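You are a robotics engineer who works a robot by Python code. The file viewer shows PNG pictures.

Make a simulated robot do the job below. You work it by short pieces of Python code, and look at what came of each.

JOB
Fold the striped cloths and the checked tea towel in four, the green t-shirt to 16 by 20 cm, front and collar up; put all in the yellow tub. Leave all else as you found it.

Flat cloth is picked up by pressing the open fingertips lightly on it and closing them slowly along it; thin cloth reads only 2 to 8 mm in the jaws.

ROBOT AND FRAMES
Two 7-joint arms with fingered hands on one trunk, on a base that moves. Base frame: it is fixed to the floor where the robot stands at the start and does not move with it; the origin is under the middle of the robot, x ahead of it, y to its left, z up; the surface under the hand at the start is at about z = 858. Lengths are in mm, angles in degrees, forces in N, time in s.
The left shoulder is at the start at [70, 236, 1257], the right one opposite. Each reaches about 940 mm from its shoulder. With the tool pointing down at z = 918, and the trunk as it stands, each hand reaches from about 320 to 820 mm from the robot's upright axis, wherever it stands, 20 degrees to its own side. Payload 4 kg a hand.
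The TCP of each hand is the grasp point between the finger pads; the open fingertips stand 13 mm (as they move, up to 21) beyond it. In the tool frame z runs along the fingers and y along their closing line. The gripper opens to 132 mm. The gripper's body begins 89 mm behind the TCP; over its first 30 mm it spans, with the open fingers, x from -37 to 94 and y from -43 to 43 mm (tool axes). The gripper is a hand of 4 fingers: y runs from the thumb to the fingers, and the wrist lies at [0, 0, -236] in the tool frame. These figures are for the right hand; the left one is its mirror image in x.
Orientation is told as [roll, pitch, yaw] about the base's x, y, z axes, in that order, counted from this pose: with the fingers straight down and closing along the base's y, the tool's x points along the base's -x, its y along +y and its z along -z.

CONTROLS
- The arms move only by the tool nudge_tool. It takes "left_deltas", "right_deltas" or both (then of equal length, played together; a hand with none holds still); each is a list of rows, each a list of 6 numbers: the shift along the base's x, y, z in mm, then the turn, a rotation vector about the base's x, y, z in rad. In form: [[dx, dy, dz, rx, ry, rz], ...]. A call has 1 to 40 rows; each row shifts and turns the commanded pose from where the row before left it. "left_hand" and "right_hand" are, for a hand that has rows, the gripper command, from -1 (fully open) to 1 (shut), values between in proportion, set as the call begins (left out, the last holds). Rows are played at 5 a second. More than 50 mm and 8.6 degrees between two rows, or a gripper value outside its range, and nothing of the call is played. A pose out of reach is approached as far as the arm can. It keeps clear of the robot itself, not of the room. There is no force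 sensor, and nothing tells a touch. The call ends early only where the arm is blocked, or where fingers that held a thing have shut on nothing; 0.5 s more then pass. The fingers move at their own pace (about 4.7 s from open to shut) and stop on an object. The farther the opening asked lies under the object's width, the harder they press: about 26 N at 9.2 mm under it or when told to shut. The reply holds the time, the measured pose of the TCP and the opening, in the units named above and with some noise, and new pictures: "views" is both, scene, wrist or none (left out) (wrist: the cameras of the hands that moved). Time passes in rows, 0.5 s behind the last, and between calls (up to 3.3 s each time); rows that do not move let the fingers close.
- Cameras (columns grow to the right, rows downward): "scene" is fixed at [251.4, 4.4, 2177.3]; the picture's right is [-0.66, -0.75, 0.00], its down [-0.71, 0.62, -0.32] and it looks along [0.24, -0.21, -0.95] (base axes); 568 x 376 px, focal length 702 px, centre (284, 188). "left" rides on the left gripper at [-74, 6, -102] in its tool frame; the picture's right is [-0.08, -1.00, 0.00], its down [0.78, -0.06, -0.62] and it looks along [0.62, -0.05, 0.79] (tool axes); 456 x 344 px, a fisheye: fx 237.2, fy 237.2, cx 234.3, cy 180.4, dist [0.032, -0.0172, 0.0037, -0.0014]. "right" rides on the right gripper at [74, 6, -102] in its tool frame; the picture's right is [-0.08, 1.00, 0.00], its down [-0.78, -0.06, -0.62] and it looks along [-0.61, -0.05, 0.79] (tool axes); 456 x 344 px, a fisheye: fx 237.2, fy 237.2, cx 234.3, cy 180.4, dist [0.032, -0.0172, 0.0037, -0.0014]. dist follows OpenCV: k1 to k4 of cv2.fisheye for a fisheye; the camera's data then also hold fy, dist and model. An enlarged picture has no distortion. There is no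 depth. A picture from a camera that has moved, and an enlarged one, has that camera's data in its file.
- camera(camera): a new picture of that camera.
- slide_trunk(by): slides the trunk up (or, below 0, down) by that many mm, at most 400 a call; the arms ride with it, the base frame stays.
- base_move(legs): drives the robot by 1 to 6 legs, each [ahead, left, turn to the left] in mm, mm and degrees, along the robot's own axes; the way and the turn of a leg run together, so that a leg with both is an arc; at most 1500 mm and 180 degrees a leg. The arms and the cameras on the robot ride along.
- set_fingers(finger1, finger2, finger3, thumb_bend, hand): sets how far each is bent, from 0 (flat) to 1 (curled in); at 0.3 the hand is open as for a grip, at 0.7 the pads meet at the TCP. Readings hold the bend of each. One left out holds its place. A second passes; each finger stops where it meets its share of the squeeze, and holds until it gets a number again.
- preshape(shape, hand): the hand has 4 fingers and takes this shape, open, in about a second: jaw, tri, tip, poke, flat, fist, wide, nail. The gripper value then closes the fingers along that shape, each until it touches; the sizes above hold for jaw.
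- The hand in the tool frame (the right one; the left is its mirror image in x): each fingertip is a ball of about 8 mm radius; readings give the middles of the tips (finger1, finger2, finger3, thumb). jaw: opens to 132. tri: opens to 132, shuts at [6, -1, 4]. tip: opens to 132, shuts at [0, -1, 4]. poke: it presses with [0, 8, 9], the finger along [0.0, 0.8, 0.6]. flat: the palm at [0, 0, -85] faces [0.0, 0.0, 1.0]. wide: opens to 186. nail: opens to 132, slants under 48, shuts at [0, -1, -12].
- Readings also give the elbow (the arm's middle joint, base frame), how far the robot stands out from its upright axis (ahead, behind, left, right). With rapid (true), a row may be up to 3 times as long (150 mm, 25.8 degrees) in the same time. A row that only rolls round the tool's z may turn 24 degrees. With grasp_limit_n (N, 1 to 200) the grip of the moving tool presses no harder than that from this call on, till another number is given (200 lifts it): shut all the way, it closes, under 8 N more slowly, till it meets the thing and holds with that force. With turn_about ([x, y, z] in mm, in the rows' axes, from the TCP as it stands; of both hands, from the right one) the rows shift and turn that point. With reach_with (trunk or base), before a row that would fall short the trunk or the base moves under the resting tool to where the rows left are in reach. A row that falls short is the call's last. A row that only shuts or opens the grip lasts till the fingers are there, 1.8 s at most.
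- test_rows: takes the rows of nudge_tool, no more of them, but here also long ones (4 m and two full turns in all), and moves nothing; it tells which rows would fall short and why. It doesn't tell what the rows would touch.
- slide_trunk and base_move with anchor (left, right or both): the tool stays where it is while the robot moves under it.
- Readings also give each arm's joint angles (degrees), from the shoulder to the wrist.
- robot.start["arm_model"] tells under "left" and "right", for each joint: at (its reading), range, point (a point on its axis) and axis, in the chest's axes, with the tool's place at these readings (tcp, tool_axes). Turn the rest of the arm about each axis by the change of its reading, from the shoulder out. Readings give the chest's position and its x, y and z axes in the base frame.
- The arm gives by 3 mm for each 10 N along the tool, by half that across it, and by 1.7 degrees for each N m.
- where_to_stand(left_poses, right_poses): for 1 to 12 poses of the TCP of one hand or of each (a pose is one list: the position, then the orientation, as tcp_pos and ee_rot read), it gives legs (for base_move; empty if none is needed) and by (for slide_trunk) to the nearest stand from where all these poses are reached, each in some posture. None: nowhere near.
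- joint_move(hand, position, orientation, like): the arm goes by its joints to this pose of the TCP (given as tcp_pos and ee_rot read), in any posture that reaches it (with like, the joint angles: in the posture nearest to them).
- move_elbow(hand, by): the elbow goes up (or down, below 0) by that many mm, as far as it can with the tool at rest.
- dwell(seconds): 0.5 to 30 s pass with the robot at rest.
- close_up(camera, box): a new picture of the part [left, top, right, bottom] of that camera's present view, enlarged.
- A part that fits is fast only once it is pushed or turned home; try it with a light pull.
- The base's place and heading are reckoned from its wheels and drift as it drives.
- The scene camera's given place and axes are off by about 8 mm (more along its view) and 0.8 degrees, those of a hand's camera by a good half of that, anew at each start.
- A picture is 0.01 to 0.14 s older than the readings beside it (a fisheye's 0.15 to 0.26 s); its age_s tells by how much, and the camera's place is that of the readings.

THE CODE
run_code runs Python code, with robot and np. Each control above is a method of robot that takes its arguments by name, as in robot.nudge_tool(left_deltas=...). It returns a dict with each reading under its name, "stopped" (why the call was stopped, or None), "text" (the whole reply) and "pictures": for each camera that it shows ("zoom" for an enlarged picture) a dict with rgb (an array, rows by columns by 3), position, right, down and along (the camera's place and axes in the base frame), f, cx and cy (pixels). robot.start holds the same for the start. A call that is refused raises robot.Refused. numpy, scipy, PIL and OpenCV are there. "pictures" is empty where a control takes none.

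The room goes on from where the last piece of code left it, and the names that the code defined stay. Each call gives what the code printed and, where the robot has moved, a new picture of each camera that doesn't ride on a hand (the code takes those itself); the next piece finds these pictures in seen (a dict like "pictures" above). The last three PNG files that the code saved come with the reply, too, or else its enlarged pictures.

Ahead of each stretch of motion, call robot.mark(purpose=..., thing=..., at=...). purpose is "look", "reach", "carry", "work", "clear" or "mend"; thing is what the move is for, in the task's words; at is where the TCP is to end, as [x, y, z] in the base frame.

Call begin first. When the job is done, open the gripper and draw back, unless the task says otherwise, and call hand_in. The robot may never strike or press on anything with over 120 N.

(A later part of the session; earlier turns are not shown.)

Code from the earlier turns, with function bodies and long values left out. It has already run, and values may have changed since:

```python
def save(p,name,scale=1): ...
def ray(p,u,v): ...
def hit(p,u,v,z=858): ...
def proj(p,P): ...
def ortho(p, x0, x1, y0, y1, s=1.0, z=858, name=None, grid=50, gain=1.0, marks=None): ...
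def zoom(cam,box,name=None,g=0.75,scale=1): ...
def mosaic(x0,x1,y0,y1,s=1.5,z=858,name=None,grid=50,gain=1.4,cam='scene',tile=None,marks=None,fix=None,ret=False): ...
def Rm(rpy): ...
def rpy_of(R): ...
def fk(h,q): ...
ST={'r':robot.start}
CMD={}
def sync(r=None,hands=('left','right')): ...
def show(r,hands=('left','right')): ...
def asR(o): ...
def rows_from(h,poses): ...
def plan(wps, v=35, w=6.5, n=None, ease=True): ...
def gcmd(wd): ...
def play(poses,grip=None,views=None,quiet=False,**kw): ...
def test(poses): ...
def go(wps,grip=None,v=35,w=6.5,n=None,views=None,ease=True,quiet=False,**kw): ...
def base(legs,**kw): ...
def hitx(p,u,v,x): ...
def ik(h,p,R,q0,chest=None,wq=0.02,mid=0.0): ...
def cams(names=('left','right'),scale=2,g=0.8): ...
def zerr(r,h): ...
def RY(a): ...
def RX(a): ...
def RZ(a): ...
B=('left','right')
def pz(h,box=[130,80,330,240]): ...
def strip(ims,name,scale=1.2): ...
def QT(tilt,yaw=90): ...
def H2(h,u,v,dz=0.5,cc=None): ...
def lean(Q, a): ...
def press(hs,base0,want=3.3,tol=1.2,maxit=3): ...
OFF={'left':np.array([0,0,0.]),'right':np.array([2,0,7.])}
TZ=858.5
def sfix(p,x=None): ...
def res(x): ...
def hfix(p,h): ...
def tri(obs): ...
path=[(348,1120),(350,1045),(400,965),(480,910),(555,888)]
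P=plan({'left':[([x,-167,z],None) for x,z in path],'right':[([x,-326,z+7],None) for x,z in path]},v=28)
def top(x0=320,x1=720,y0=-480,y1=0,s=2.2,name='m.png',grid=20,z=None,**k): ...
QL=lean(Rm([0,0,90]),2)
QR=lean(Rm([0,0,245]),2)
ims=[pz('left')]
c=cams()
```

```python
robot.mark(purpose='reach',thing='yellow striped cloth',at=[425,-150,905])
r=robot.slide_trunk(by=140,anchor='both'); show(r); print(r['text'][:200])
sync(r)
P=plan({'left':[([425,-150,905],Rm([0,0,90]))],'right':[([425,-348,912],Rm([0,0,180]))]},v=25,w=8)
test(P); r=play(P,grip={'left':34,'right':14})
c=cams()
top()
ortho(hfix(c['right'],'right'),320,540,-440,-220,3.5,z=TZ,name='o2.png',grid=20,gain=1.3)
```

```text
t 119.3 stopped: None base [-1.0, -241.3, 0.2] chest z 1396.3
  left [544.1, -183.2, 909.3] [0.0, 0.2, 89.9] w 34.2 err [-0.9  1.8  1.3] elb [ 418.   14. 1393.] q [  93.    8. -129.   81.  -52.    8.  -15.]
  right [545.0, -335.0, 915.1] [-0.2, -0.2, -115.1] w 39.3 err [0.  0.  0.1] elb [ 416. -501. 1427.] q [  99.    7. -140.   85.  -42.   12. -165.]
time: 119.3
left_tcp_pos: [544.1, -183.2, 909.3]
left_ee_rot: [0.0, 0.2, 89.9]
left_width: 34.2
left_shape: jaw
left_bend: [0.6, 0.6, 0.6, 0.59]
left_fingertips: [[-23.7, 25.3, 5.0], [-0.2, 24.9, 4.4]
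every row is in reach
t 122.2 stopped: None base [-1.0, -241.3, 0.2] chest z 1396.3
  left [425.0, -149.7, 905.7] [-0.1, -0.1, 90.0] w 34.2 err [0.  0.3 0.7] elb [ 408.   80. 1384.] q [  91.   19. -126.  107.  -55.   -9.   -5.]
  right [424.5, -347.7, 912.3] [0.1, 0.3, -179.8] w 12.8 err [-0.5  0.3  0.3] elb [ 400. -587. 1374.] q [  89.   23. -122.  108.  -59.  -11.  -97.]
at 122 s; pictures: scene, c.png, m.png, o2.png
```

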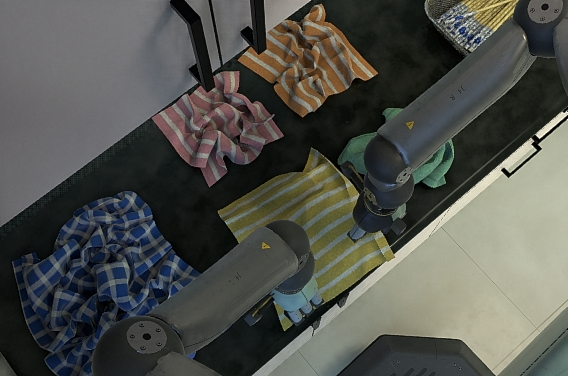

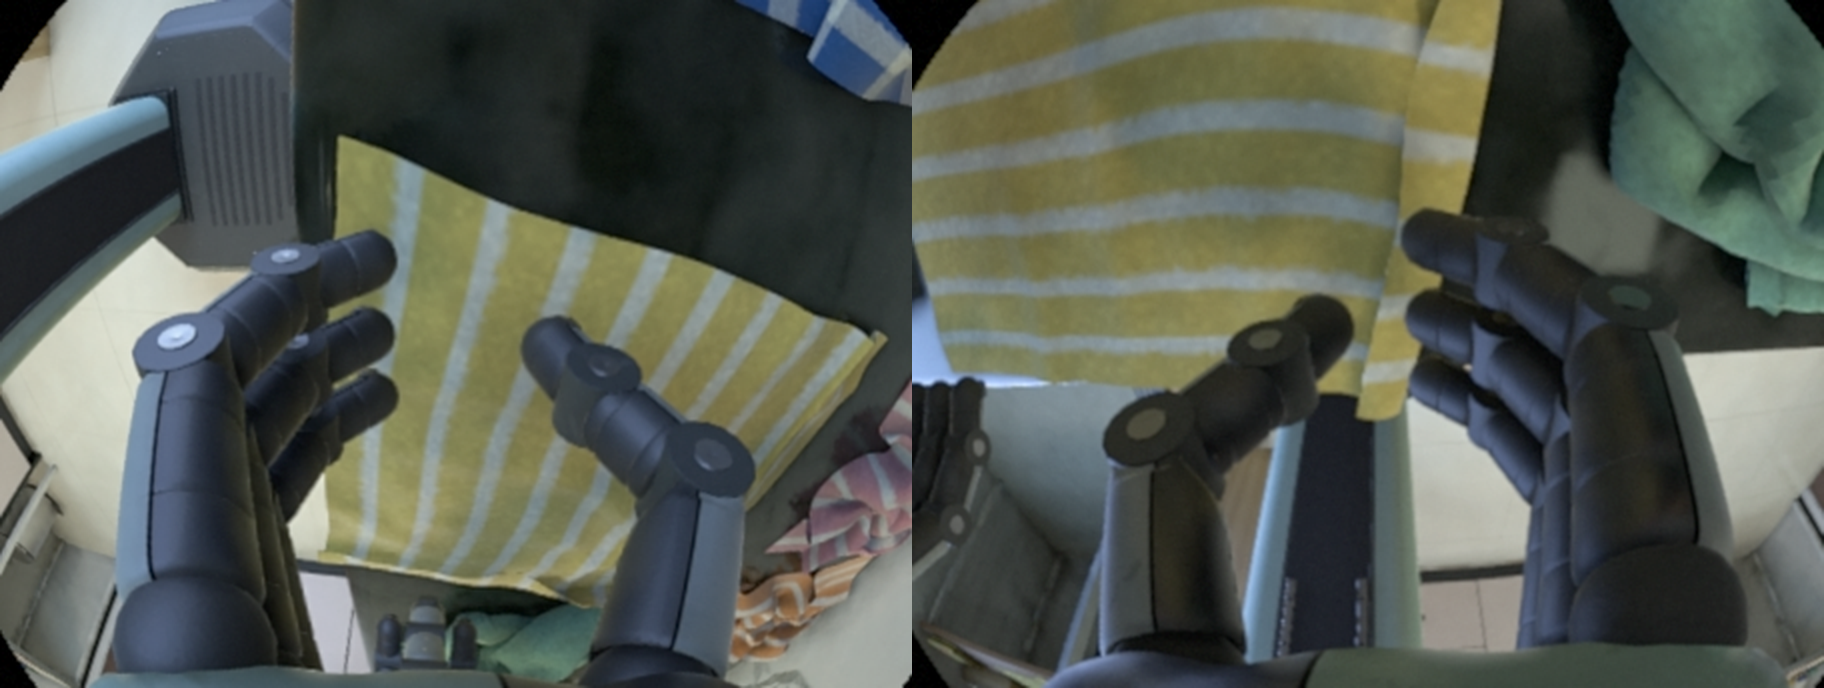

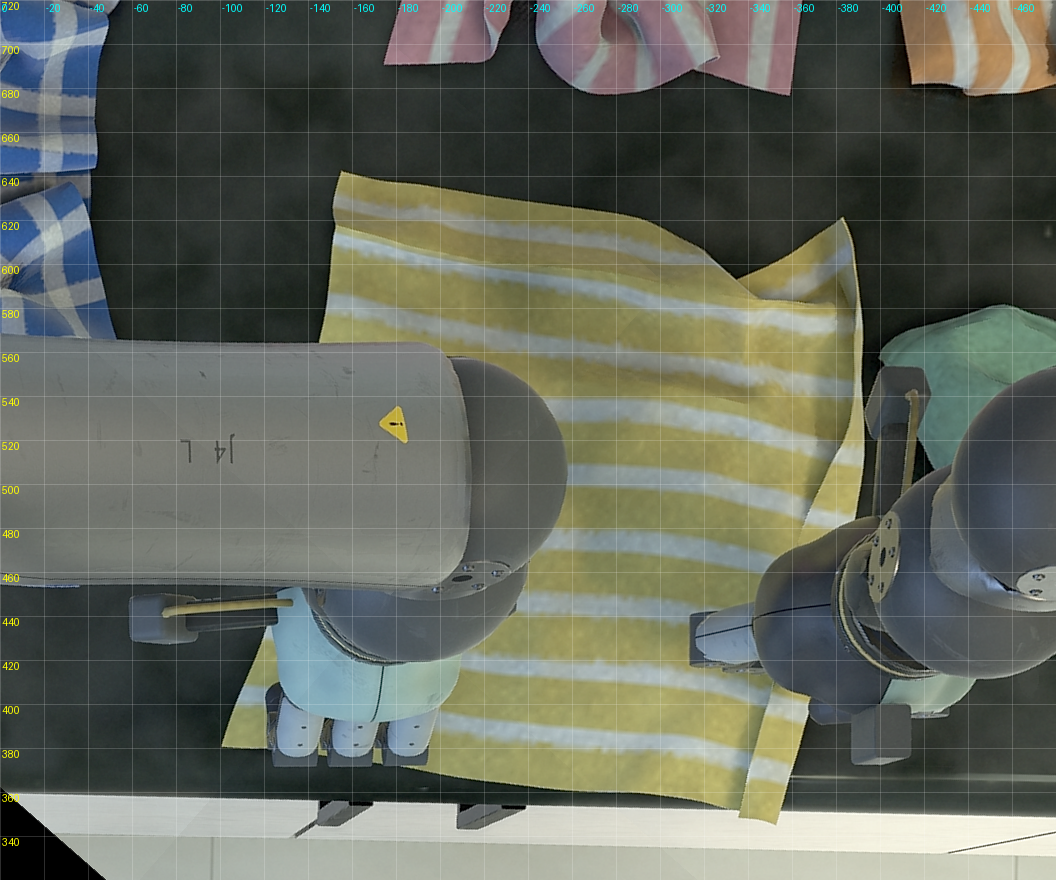

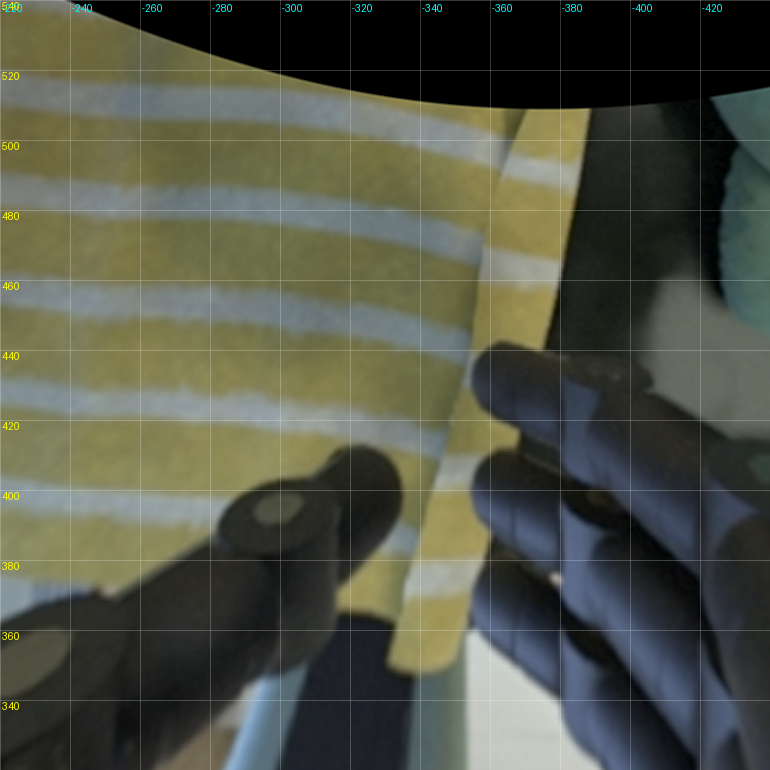

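```python
robot.mark(purpose='mend',thing='yellow striped cloth',at=[404,-370,876])
QR=lean(Rm([0,0,169]),3.2); QL=Rm([0,0,90])
r=go({'left':[([478,-165,890],QL),([478,-165,870],QL)],'right':[([428,-330,895],QR),([428,-333,874.5],QR)]},v=12)
press(B,{'left':0.5,'right':0.3},want=3.3,tol=1.5,maxit=2)
ims=[pz('right')]
pl=CMD['left'][0].copy(); pr=CMD['right'][0].copy()
poses={'left':[],'right':[]}
for i in range(1,8):
    f=i/7
    poses['left'].append((pl+[-48*f,0,0],QL))
    poses['right'].append((pr+[-22*f-6*f,-30*f,0],lean(Rm([0,0,169]),3.2-1.5*f)))
for dz in (6,18,30):
    poses['left'].append((pl+[-48,0,dz],QL)); poses['right'].append((pr+[-28,-32,dz],Rm([0,0,169])))
r=play(poses,grip={'right':84})
ims.append(pz('right')); strip(ims,'s.png')
c=cams(); top(300)
```

```text
t 124.3 stopped: None base [-1.0, -241.3, 0.2] chest z 1397.0
  left [477.4, -165.6, 872.4] [0.0, -0.1, 90.0] w 34.4 err [-0.6 -0.6  2.4] elb [ 410.   54. 1351.] q [  85.   14. -124.   91.  -55.   -5.  -14.]
  right [427.1, -330.7, 877.4] [3.2, 0.1, 169.2] w 13.2 err [-0.9  2.3  2.9] elb [ 406. -550. 1344.] q [  84.   16. -122.  100.  -61.  -11.  -87.]
t 126.9 stopped: None base [-1.1, -241.3, 0.2] chest z 1396.6
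  left [429.5, -165.3, 900.9] [0.0, -0.1, 90.0] w 34.6 err [-0.5 -0.3  0.9] elb [ 408.   73. 1365.] q [  87.   18. -122.  104.  -59.  -10.   -6.]
  right [399.4, -365.9, 904.4] [0.2, 0.0, 169.0] w 84.0 err [-0.6 -0.9 -0.1] elb [ 391. -608. 1362.] q [  87.   26. -122.  112.  -60.  -15.  -86.]
at 127 s; pictures: scene, s.png, c.png, m.png
```

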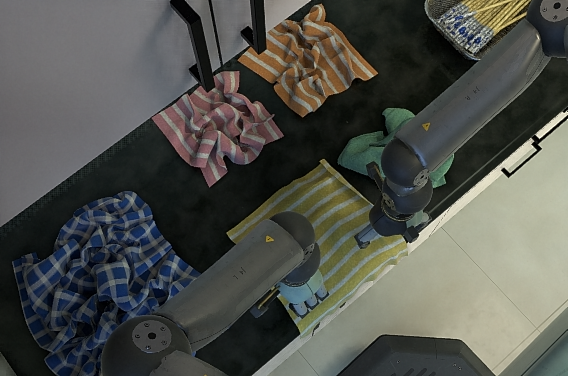

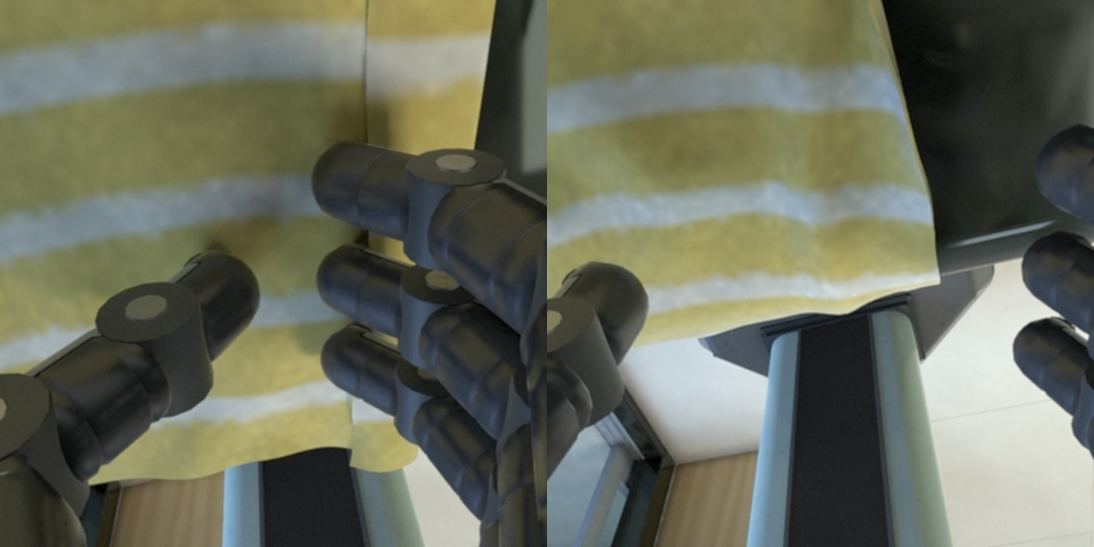

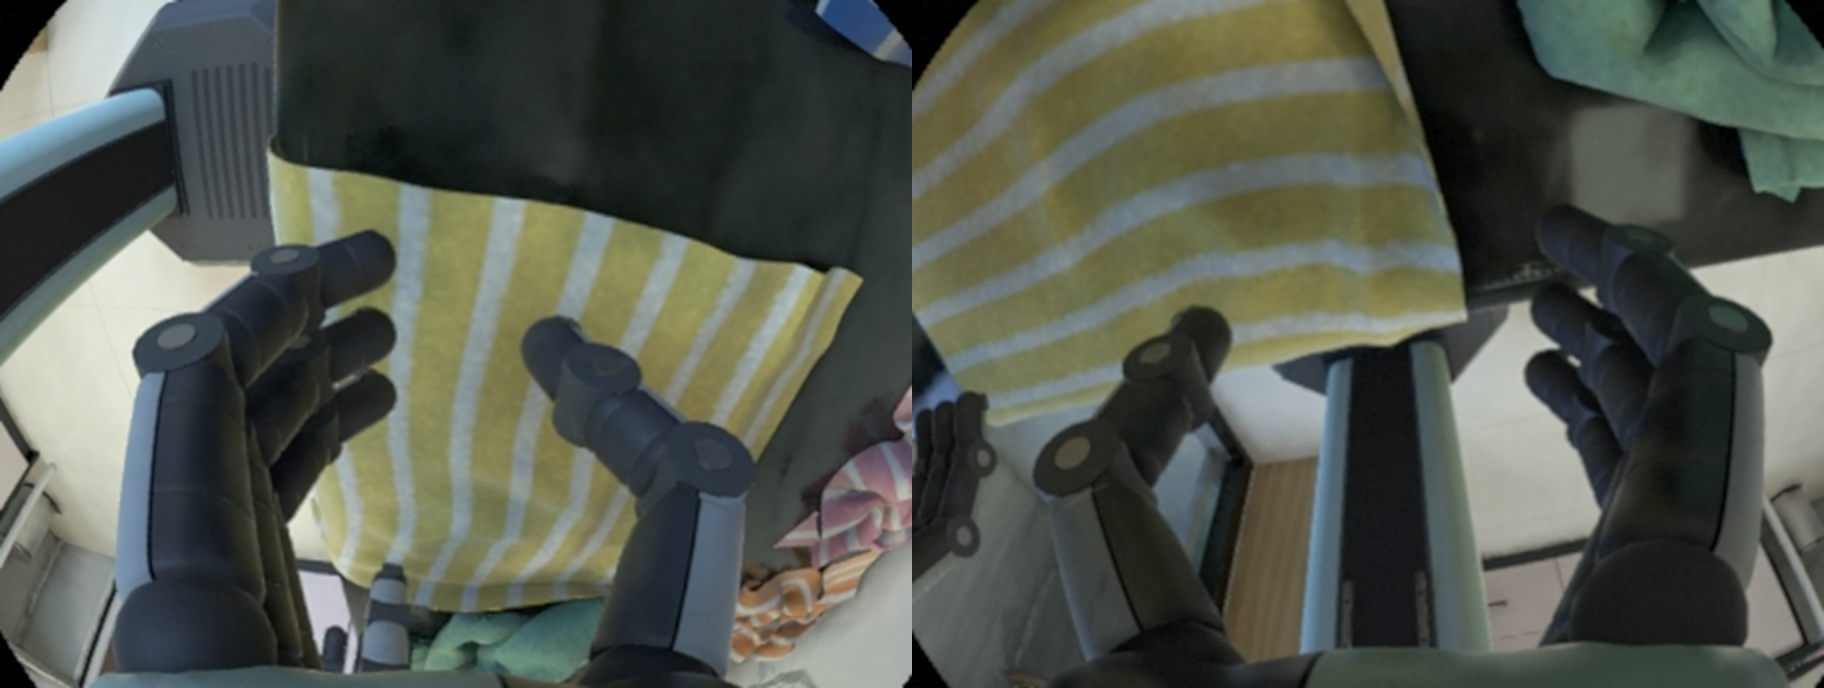

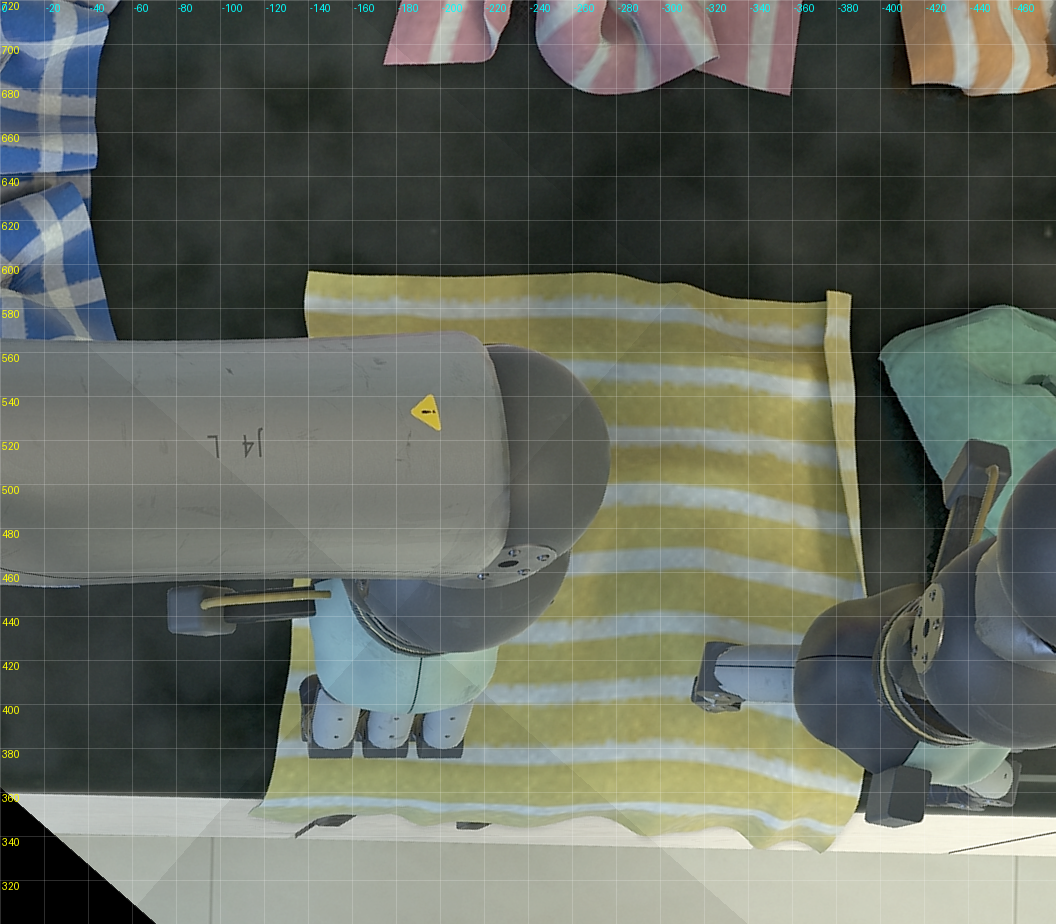

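```python
robot.mark(purpose='reach',thing='yellow striped cloth',at=[320,-145,865])
P=plan({'left':[([360,-152,915],QT(20)),([320,-145,868],QT(42))],'right':[([355,-362,925],QT(20,125)),([320,-358,875],QT(42))]},v=25,w=8)
test(P); r=play(P,grip={'left':56,'right':56})
c=cams()
zl=zoom('left',[130,60,350,300],'z1.png',scale=2); zr=zoom('right',[110,60,330,300],'z2.png',scale=2)
```

```text
left hand would fall short: row 11, 12, 13 (row 11: joint 3, 5 at its end (1 is at the shoulder); short by 12.0 mm and 4.0 degrees; another posture of the arm reaches the last pose; with reach_with the robot looks for a place from which the rows are in reach)
right hand would fall short: row 10, 11, 12, 13 (row 10: the arm would meet the other arm; short by 5.0 mm and 3.0 degrees; another posture of the arm reaches the last pose; with reach_with the robot looks for a place from which the rows are in reach)
t 130.1 stopped: None base [-1.0, -241.3, 0.2] chest z 1395.4
  left [334.5, -147.0, 896.3] [-32.7, -0.1, 90.2] w 55.4 err [14.5 -2.  28.3] elb [ 396. -106. 1321.] q [  82.  -14. -146.  126.  -85.  -56.   68.]
  right [336.9, -359.7, 909.7] [-30.1, 7.4, 105.8] w 55.9 err [16.9 -1.7 34.7] elb [ 410. -458. 1321.] q [  82.    0. -141.  131.  -84.  -62.   38.]
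at 130 s; pictures: scene, c.png, z1.png, z2.png
```

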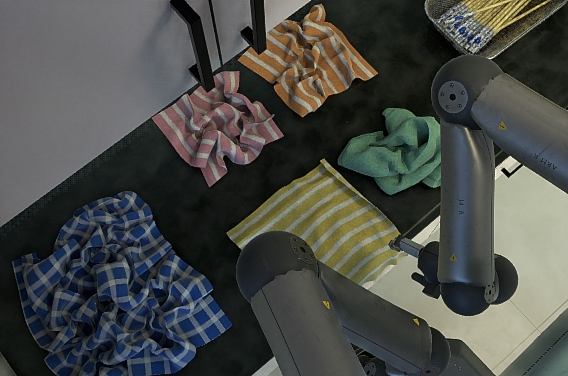

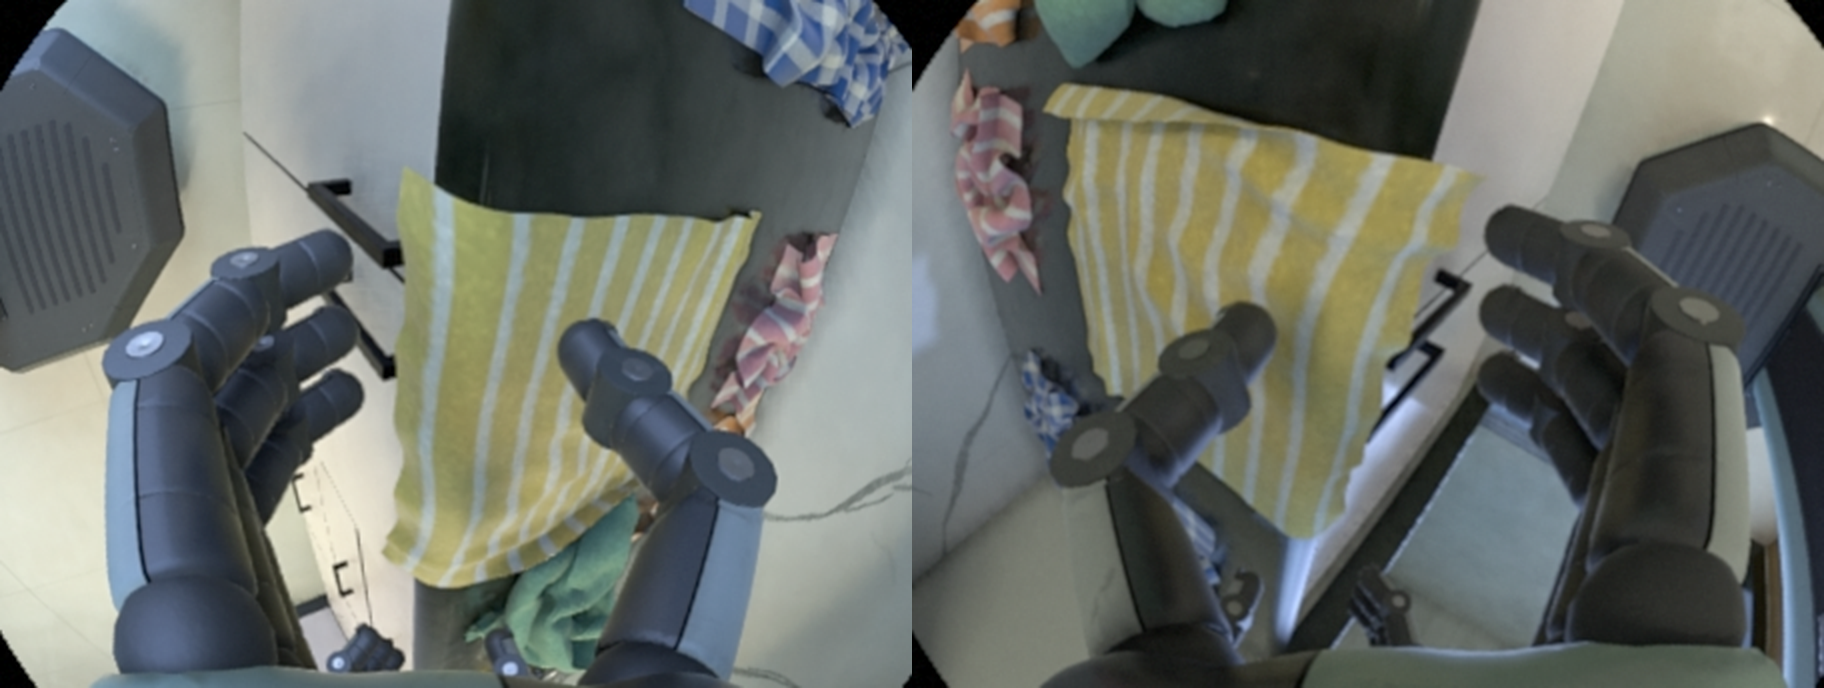

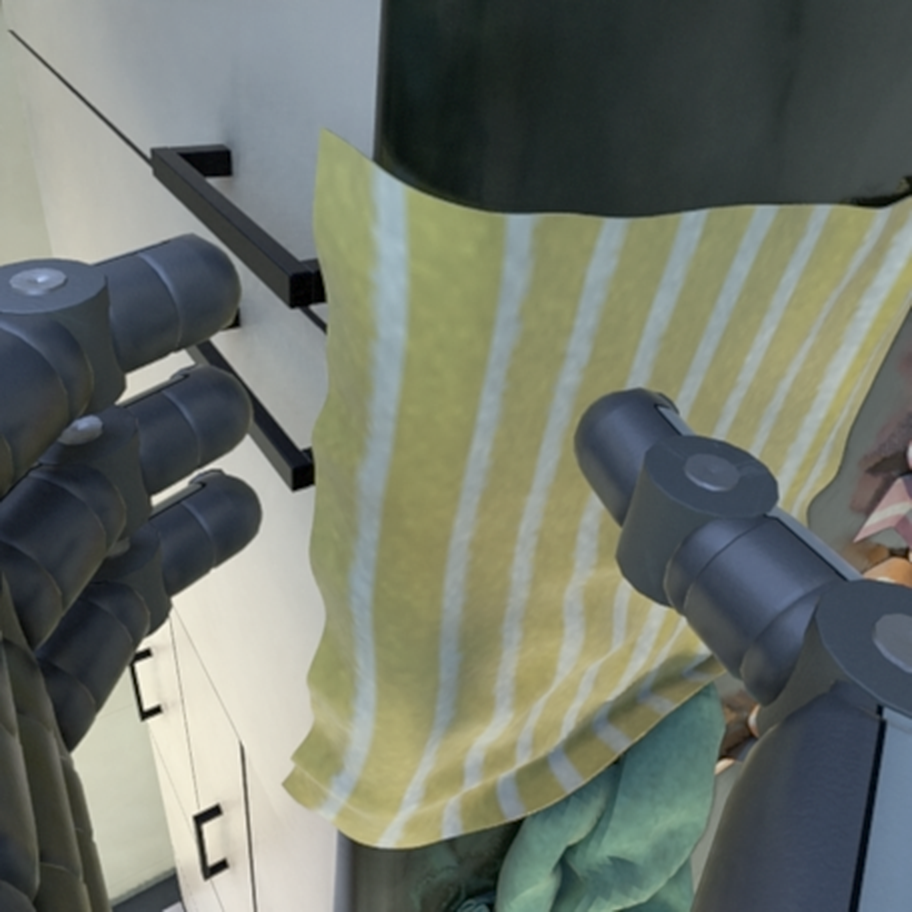

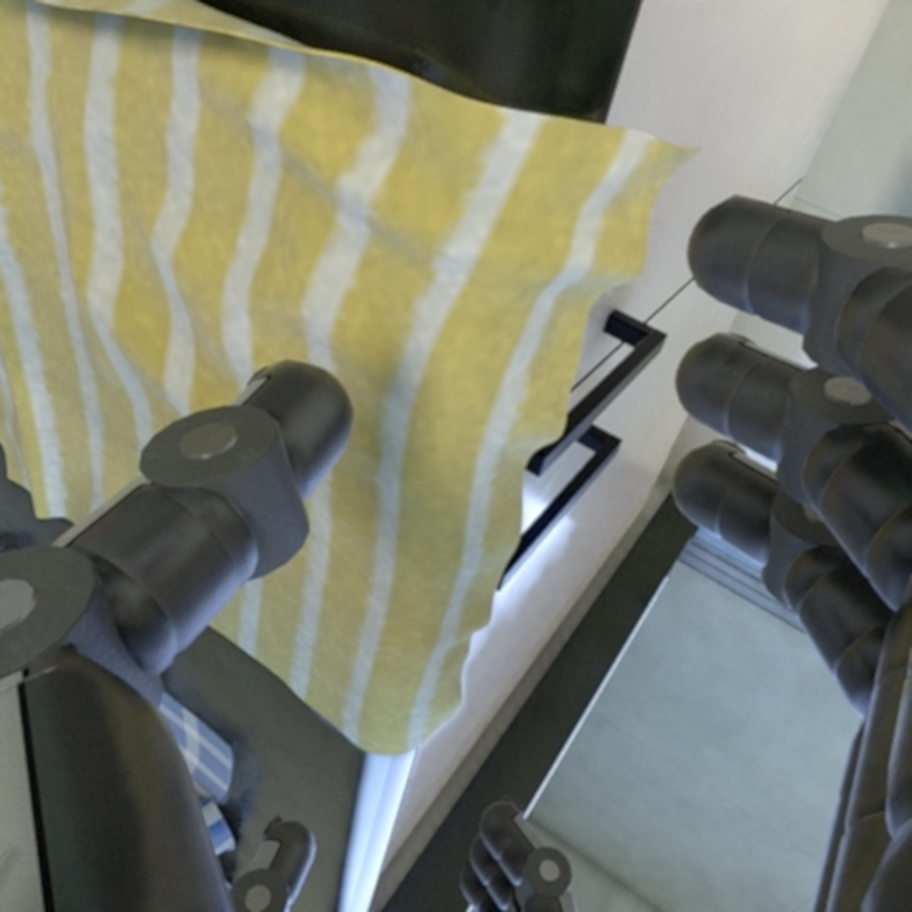

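```python
sync(r)
zs=zoom('scene',[280,230,430,345],'z3.png',scale=2)
L,S,Rr=hfix(zl,'left'),sfix(zs),hfix(zr,'right')
print('C',tri([(L,284/2,790/2),(Rr,697/2,149/2)]))
def ontop(P): return proj(S,P)*2
print('B',tri([(L,325/2,128/2),(S,*proj(S,np.array([348,-112,TZ])))]))
print('C',tri([(Rr,697/2,149/2),(S,*proj(S,np.array([332,-373,TZ])))]))
print('handle top',tri([(L,290/2,305/2),(S,*proj(S,np.array([349,-160,TZ])))]))
for nm,pp,uv in (('L slab sil',L,(378,100)),('R slab sil',Rr,(612,100))):
    d=ray(pp,uv[0]/2,uv[1]/2); o=pp['position']
    print(nm,[np.round(o+d*(z-o[2])/d[2]) for z in (845,835,825,815)])
# left side edge of the cloth, y about -120
for uv in [(325,128),(372,165),(420,192),(480,210),(540,213)]:
    d=ray(L,uv[0]/2,uv[1]/2); o=L['position']; print(uv,[np.round(o+d*(y-o[1])/d[1]) for y in (-118,-124)])
for bx,tz in ((-60,1396),(-130,1396),(-130,1300),(-180,1300)):
    ch=[3.8+bx,-243,tz]; print('base',bx,tz)
    for p,t in [([330,-358,860],40),([330,-300,860],40),([330,-300,860],55),([620,-370,878],0),([720,-370,878],15)]:
        q,e,el=ik('right',np.array(p),QT(t),[90,15,-125,110,-65,-30,20],ch,wq=0.003,mid=3)
        print('  ',p,t,np.round(q),round(e,1),np.round(el))
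```

```text
C (array([ 339.4, -390. ,  816.2]), [5.7, 5.7])
B (array([ 349.6, -116.2,  827.9]), [1.5, 1.5])
C (array([ 339.9, -387.5,  815.9]), [5.6, 5.6])
handle top (array([ 351.6, -168.3,  803.7]), [1.9, 1.9])
L slab sil [array([ 352., -108.,  845.]), array([ 357., -111.,  835.]), array([ 363., -114.,  825.]), array([ 369., -116.,  815.])]
R slab sil [array([ 358., -399.,  845.]), array([ 362., -397.,  835.]), array([ 366., -394.,  825.]), array([ 370., -392.,  815.])]
(325, 128) [array([ 350., -118.,  827.]), array([ 360., -124.,  806.])]
(372, 165) [array([ 347., -118.,  851.]), array([ 357., -124.,  834.])]
(420, 192) [array([ 348., -118.,  867.]), array([ 358., -124.,  852.])]
(480, 210) [array([ 353., -118.,  878.]), array([ 363., -124.,  865.])]
(540, 213) [array([ 362., -118.,  883.]), array([ 374., -124.,  870.])]
base -60 1396
   [330, -358, 860] 40 [  68.   24. -131.  118.  -43.  -80.  -10.] 0.1 [ 306. -594. 1255.]
   [330, -300, 860] 40 [  54.   24. -114.  114.  -43.  -84.  -25.] 0.0 [ 270. -592. 1195.]
   [330, -300, 860] 55 [  56.   13. -127.  107.  -51.  -99.   -3.] 0.0 [ 285. -532. 1189.]
   [620, -370, 878] 0 [  78.   -6. -145.   25.  -48.   39.  -37.] 0.3 [ 341. -420. 1301.]
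   [720, -370, 878] 15 [  73.   -8. -147.   14.  -36.   31.  -34.] 20.4 [ 330. -412. 1273.]
base -130 1396
   [330, -358, 860] 40 [  59.   37. -118.  113.   -2.  -72.  -65.] 0.1 [ 184. -663. 1232.]
   [330, -300, 860] 40 [  54.   29. -109.  108.  -17.  -76.  -57.] 0.0 [ 191. -619. 1201.]
   [330, -300, 860] 55 [  67.    9. -133.  102.  -45.  -87.   -2.] 0.1 [ 250. -509. 1240.]
   [620, -370, 878] 0 [  76.   -7. -147.   17.  -43.   41.  -37.] 45.9 [ 266. -416. 1288.]
   [720, -370, 878] 15 [  73.   -7. -147.   13.  -31.   29.  -33.] 72.6 [ 261. -420. 1274.]
base -130 1300
   [330, -358, 860] 40 [  84.   21. -125.  124.  -73.  -64.   17.] 0.2 [ 271. -574. 1250.]
   [330, -300, 860] 40 [  91.    1. -132.  119.  -74.  -54.   35.] 0.1 [ 288. -459. 1287.]
   [330, -300, 860] 55 [  91.  -19. -147.  115.  -84.  -56.   66.] 20.3 [ 263. -347. 1283.]
   [620, -370, 878] 0 [  85.   -8. -147.   20.  -52.   47.  -41.] 27.4 [ 279. -414. 1247.]
   [720, -370, 878] 15 [  82.   -7. -147.   14.  -38.   36.  -35.] 49.5 [ 275. -416. 1227.]
base -180 1300
   [330, -358, 860] 40 [ 61.  37. -94. 117. -61. -68. -27.] 0.2 [ 149. -662. 1158.]
   [330, -300, 860] 40 [  81.   16. -117.  112.  -70.  -58.    7.] 0.1 [ 226. -546. 1236.]
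   [330, -300, 860] 55 [  87.   -7. -140.  109.  -84.  -65.   50.] 0.3 [ 230. -413. 1258.]
   [620, -370, 878] 0 [  85.   -7. -147.   18.  -47.   46.  -39.] 62.2 [ 229. -419. 1244.]
   [720, -370, 878] 15 [  81.   -6. -147.   13.  -34.   34.  -34.] 87.5 [ 226. -422. 1224.]
at 130 s; pictures: z3.png
```

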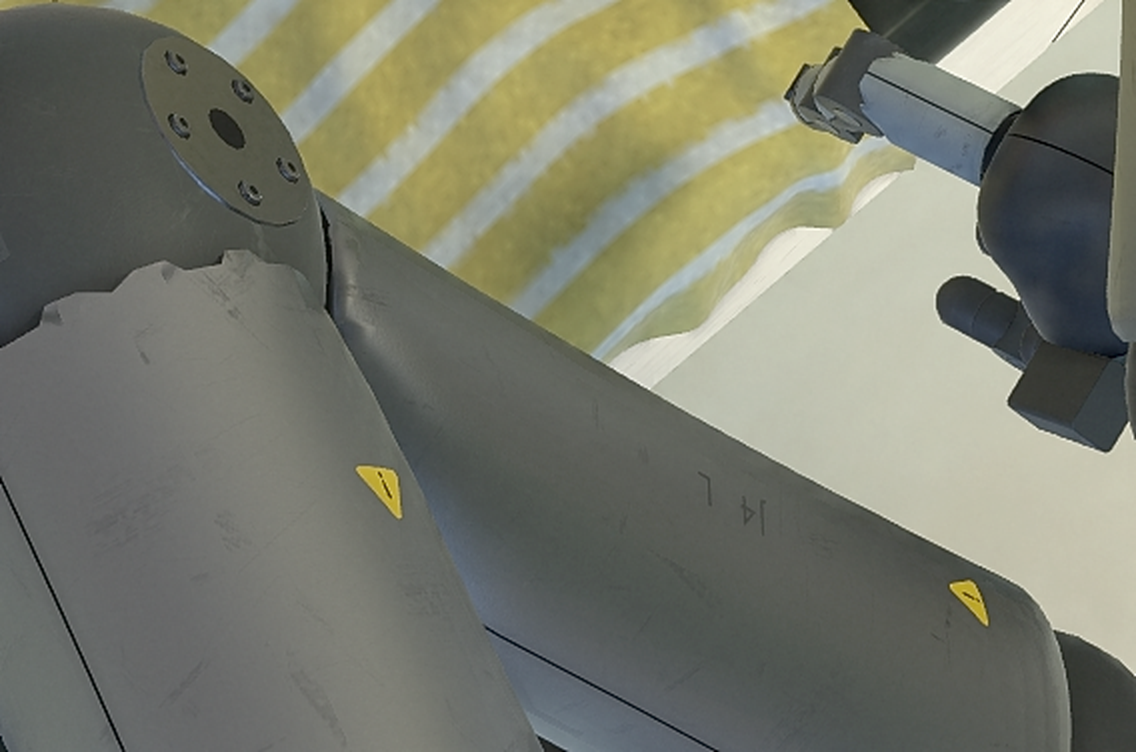

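```python
def safe(P,**kw):
    hs=list(P)
    t=robot.test_rows(**{h+'_deltas':rows_from(h,P[h][:40]) for h in hs})['text']
    if 'fall short' in t:
        print('NOT PLAYED:','\n'.join(l for l in t.split('\n') if 'fingertips' not in l)); raise RuntimeError('short')
    return play(P,**kw)
def mv(wps,grip=None,v=35,w=7.5,n=None,ease=True,**kw):
    return safe(plan(wps,v,w,n,ease),grip=grip,**kw)
robot.mark(purpose='reach',thing='yellow striped cloth',at=[466,-162,912])
r=mv({'left':[([400,-155,925],QT(15)),([466,-162,912],QT(0))],'right':[([400,-358,932],QT(15,95)),([461,-358,919],QT(0))]},grip={'left':52,'right':52},v=25)
c=cams()
def hortho(h,cc=None,half=110,name=None,dz=0,s=3.5,ctr=None):
    cc=cc or c; p=CMD[h][0] if ctr is None else ctr
    q=dict(cc[h])
    return ortho(q,round(p[0]-half),round(p[0]+half),round(p[1]-half),round(p[1]+half),s,z=TZ+OFF[h][2]+dz,name=name or ('o_'+h+'.png'),grid=20,gain=1.3,marks=[p])
hortho('left',half=140,s=3);hortho('right',half=140,s=3);
```

```text
t 133.0 stopped: None base [-1.0, -241.3, 0.2] chest z 1396.3
  left [465.6, -162.4, 912.1] [0.1, 0.2, 89.9] w 52.3 err [-0.4 -0.4  0.1] elb [ 409.   72. 1377.] q [  90.   18. -122.   99.  -58.   -5.  -10.]
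  right [461.3, -357.8, 918.6] [0.1, 0.0, 90.0] w 52.5 err [ 0.3  0.2 -0.4] elb [ 399. -591. 1381.] q [  90.   23. -121.  103.  -59.   -7.  -12.]
at 133 s; pictures: scene, c.png, o_left.png, o_right.png
```

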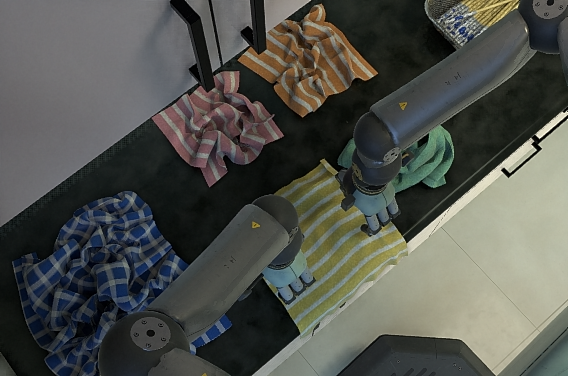

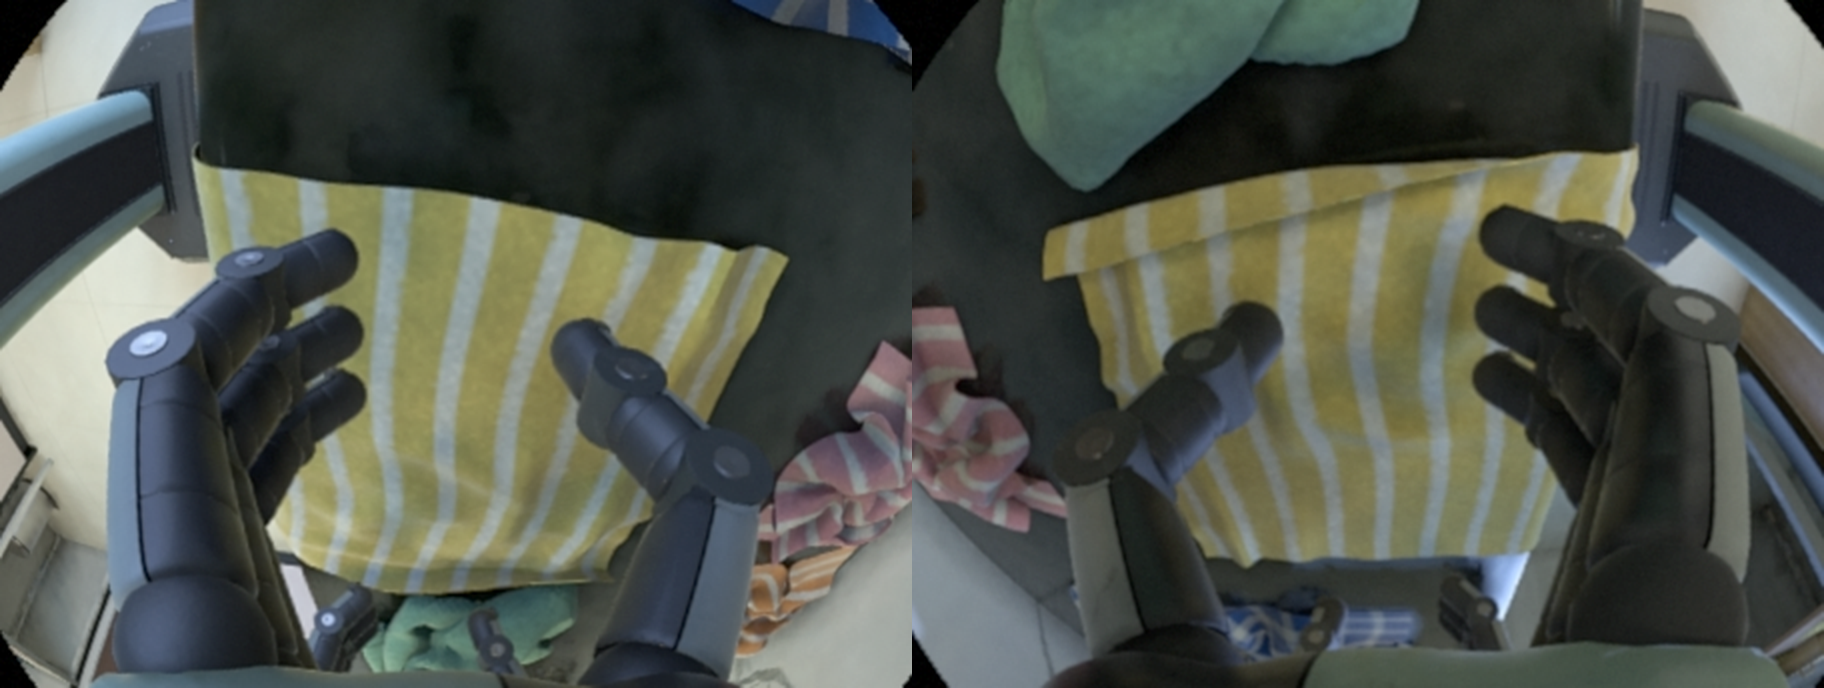

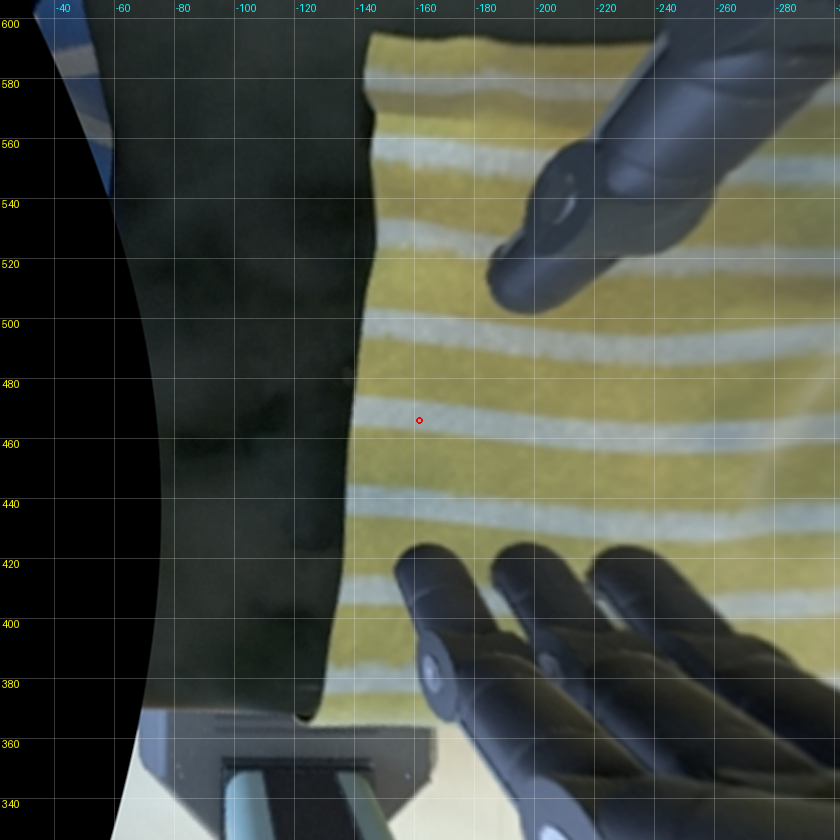

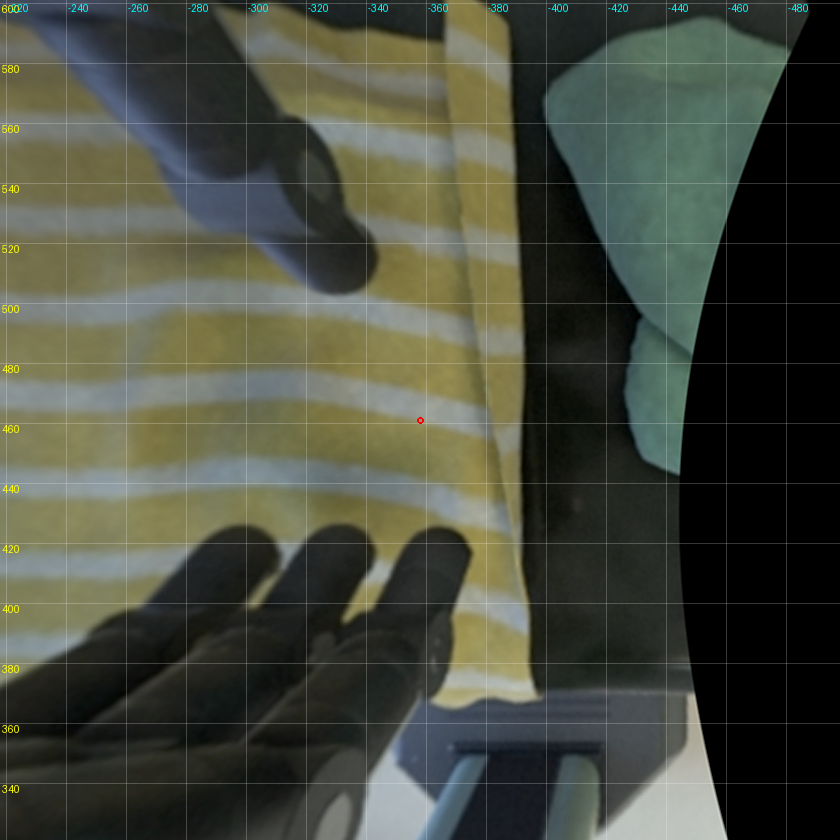

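```python
QL=lean(Rm([0,0,87]),1.8); QR=lean(Rm([0,0,85]),1.8)
robot.mark(purpose='reach',thing='yellow striped cloth',at=[463,-166,869])
r=mv({'left':[([463,-166,869],QL)],'right':[([461,-360,874.5],QR)]},grip={'left':46,'right':46},v=9)
press(B,{'left':0.2,'right':-0.2},want=3.0,tol=1.3,maxit=2)
print(ST['r']['left_bend'])
def both(box=[130,80,330,240]): return [pz('left',box),pz('right',box)]
ims=both()
robot.mark(purpose='work',thing='yellow striped cloth',at=[463,-166,869])
def fing(h,f13,f2,th):
    r=robot.set_fingers(finger1=f13,finger2=f2,finger3=f13,thumb_bend=th,hand=h); ST['r']=r
    print(h,r['time'],r['stopped'],r[h+'_fingertips'],r[h+'_bend'],'zerr',round(zerr(r,h),1)); return r
fing('left',0.69,0.73,0.73); fing('right',0.69,0.73,0.73)
ims+=both(); strip(ims,'s.png',1.0)
```

```text
t 135.0 stopped: None base [-1.0, -241.3, 0.2] chest z 1396.5
  left [464.7, -165.7, 872.8] [1.4, -0.3, 87.0] w 46.2 err [1.7 0.3 3.8] elb [ 410.   55. 1350.] q [  85.   15. -124.   92.  -56.   -5.  -16.]
  right [461.3, -359.5, 876.6] [1.4, 0.1, 85.2] w 46.6 err [0.3 0.5 2.1] elb [ 398. -584. 1349.] q [  85.   22. -122.   96.  -57.   -7.  -12.]
[0.56, 0.56, 0.56, 0.56]
left 136.2 None [[-22.7, 10.7, 4.6], [0.0, 10.1, 3.6], [23.0, 9.5, 4.9], [-1.2, -8.0, 2.4]] [0.69, 0.69, 0.69, 0.7] zerr 3.3
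right 137.4 None [[23.2, 9.6, 5.3], [0.3, 3.3, 1.9], [-22.5, 9.7, 6.3], [-0.1, -22.9, 4.7]] [0.69, 0.73, 0.68, 0.64] zerr 4.3
at 138 s; pictures: scene, s.png
```

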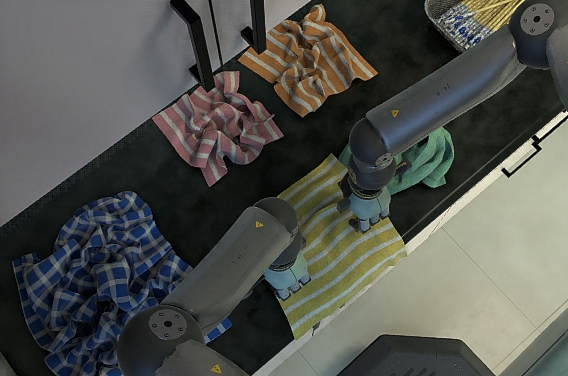

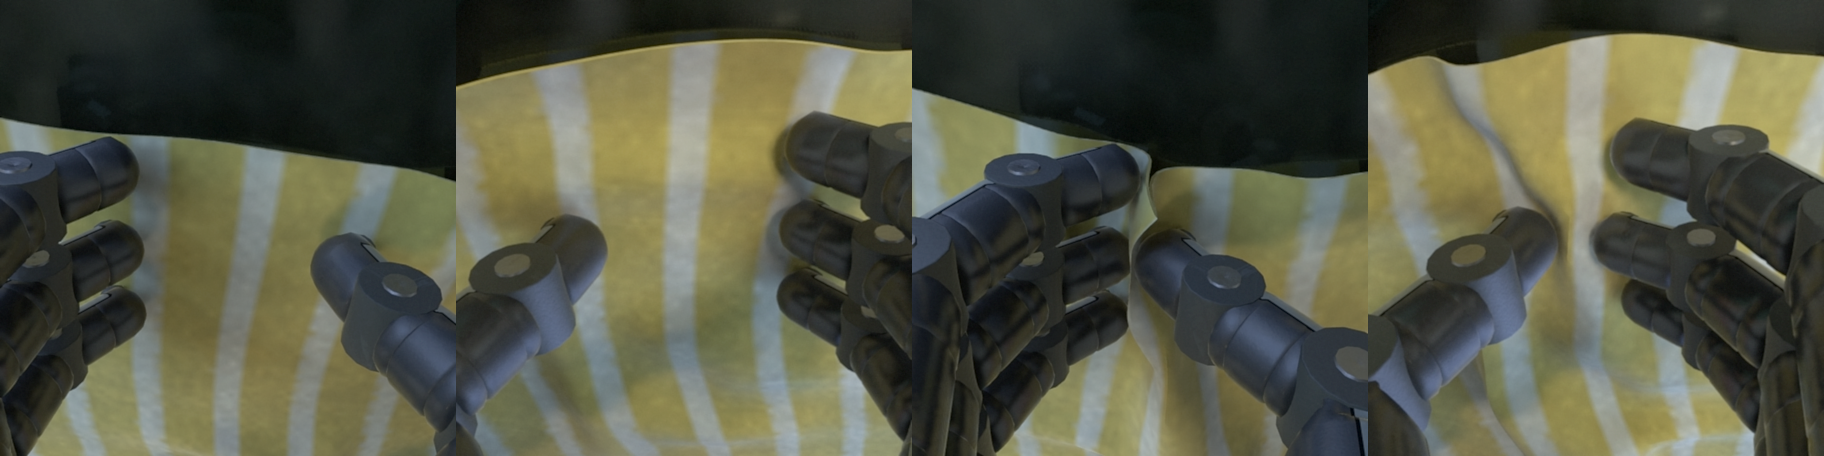

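```python
zl=zoom('left',[150,250,280,344],'z1.png',scale=2); zr=zoom('right',[170,250,300,344],'z2.png',scale=2)
c=cams()
```

```text
at 138 s; pictures: z1.png, z2.png, c.png
```

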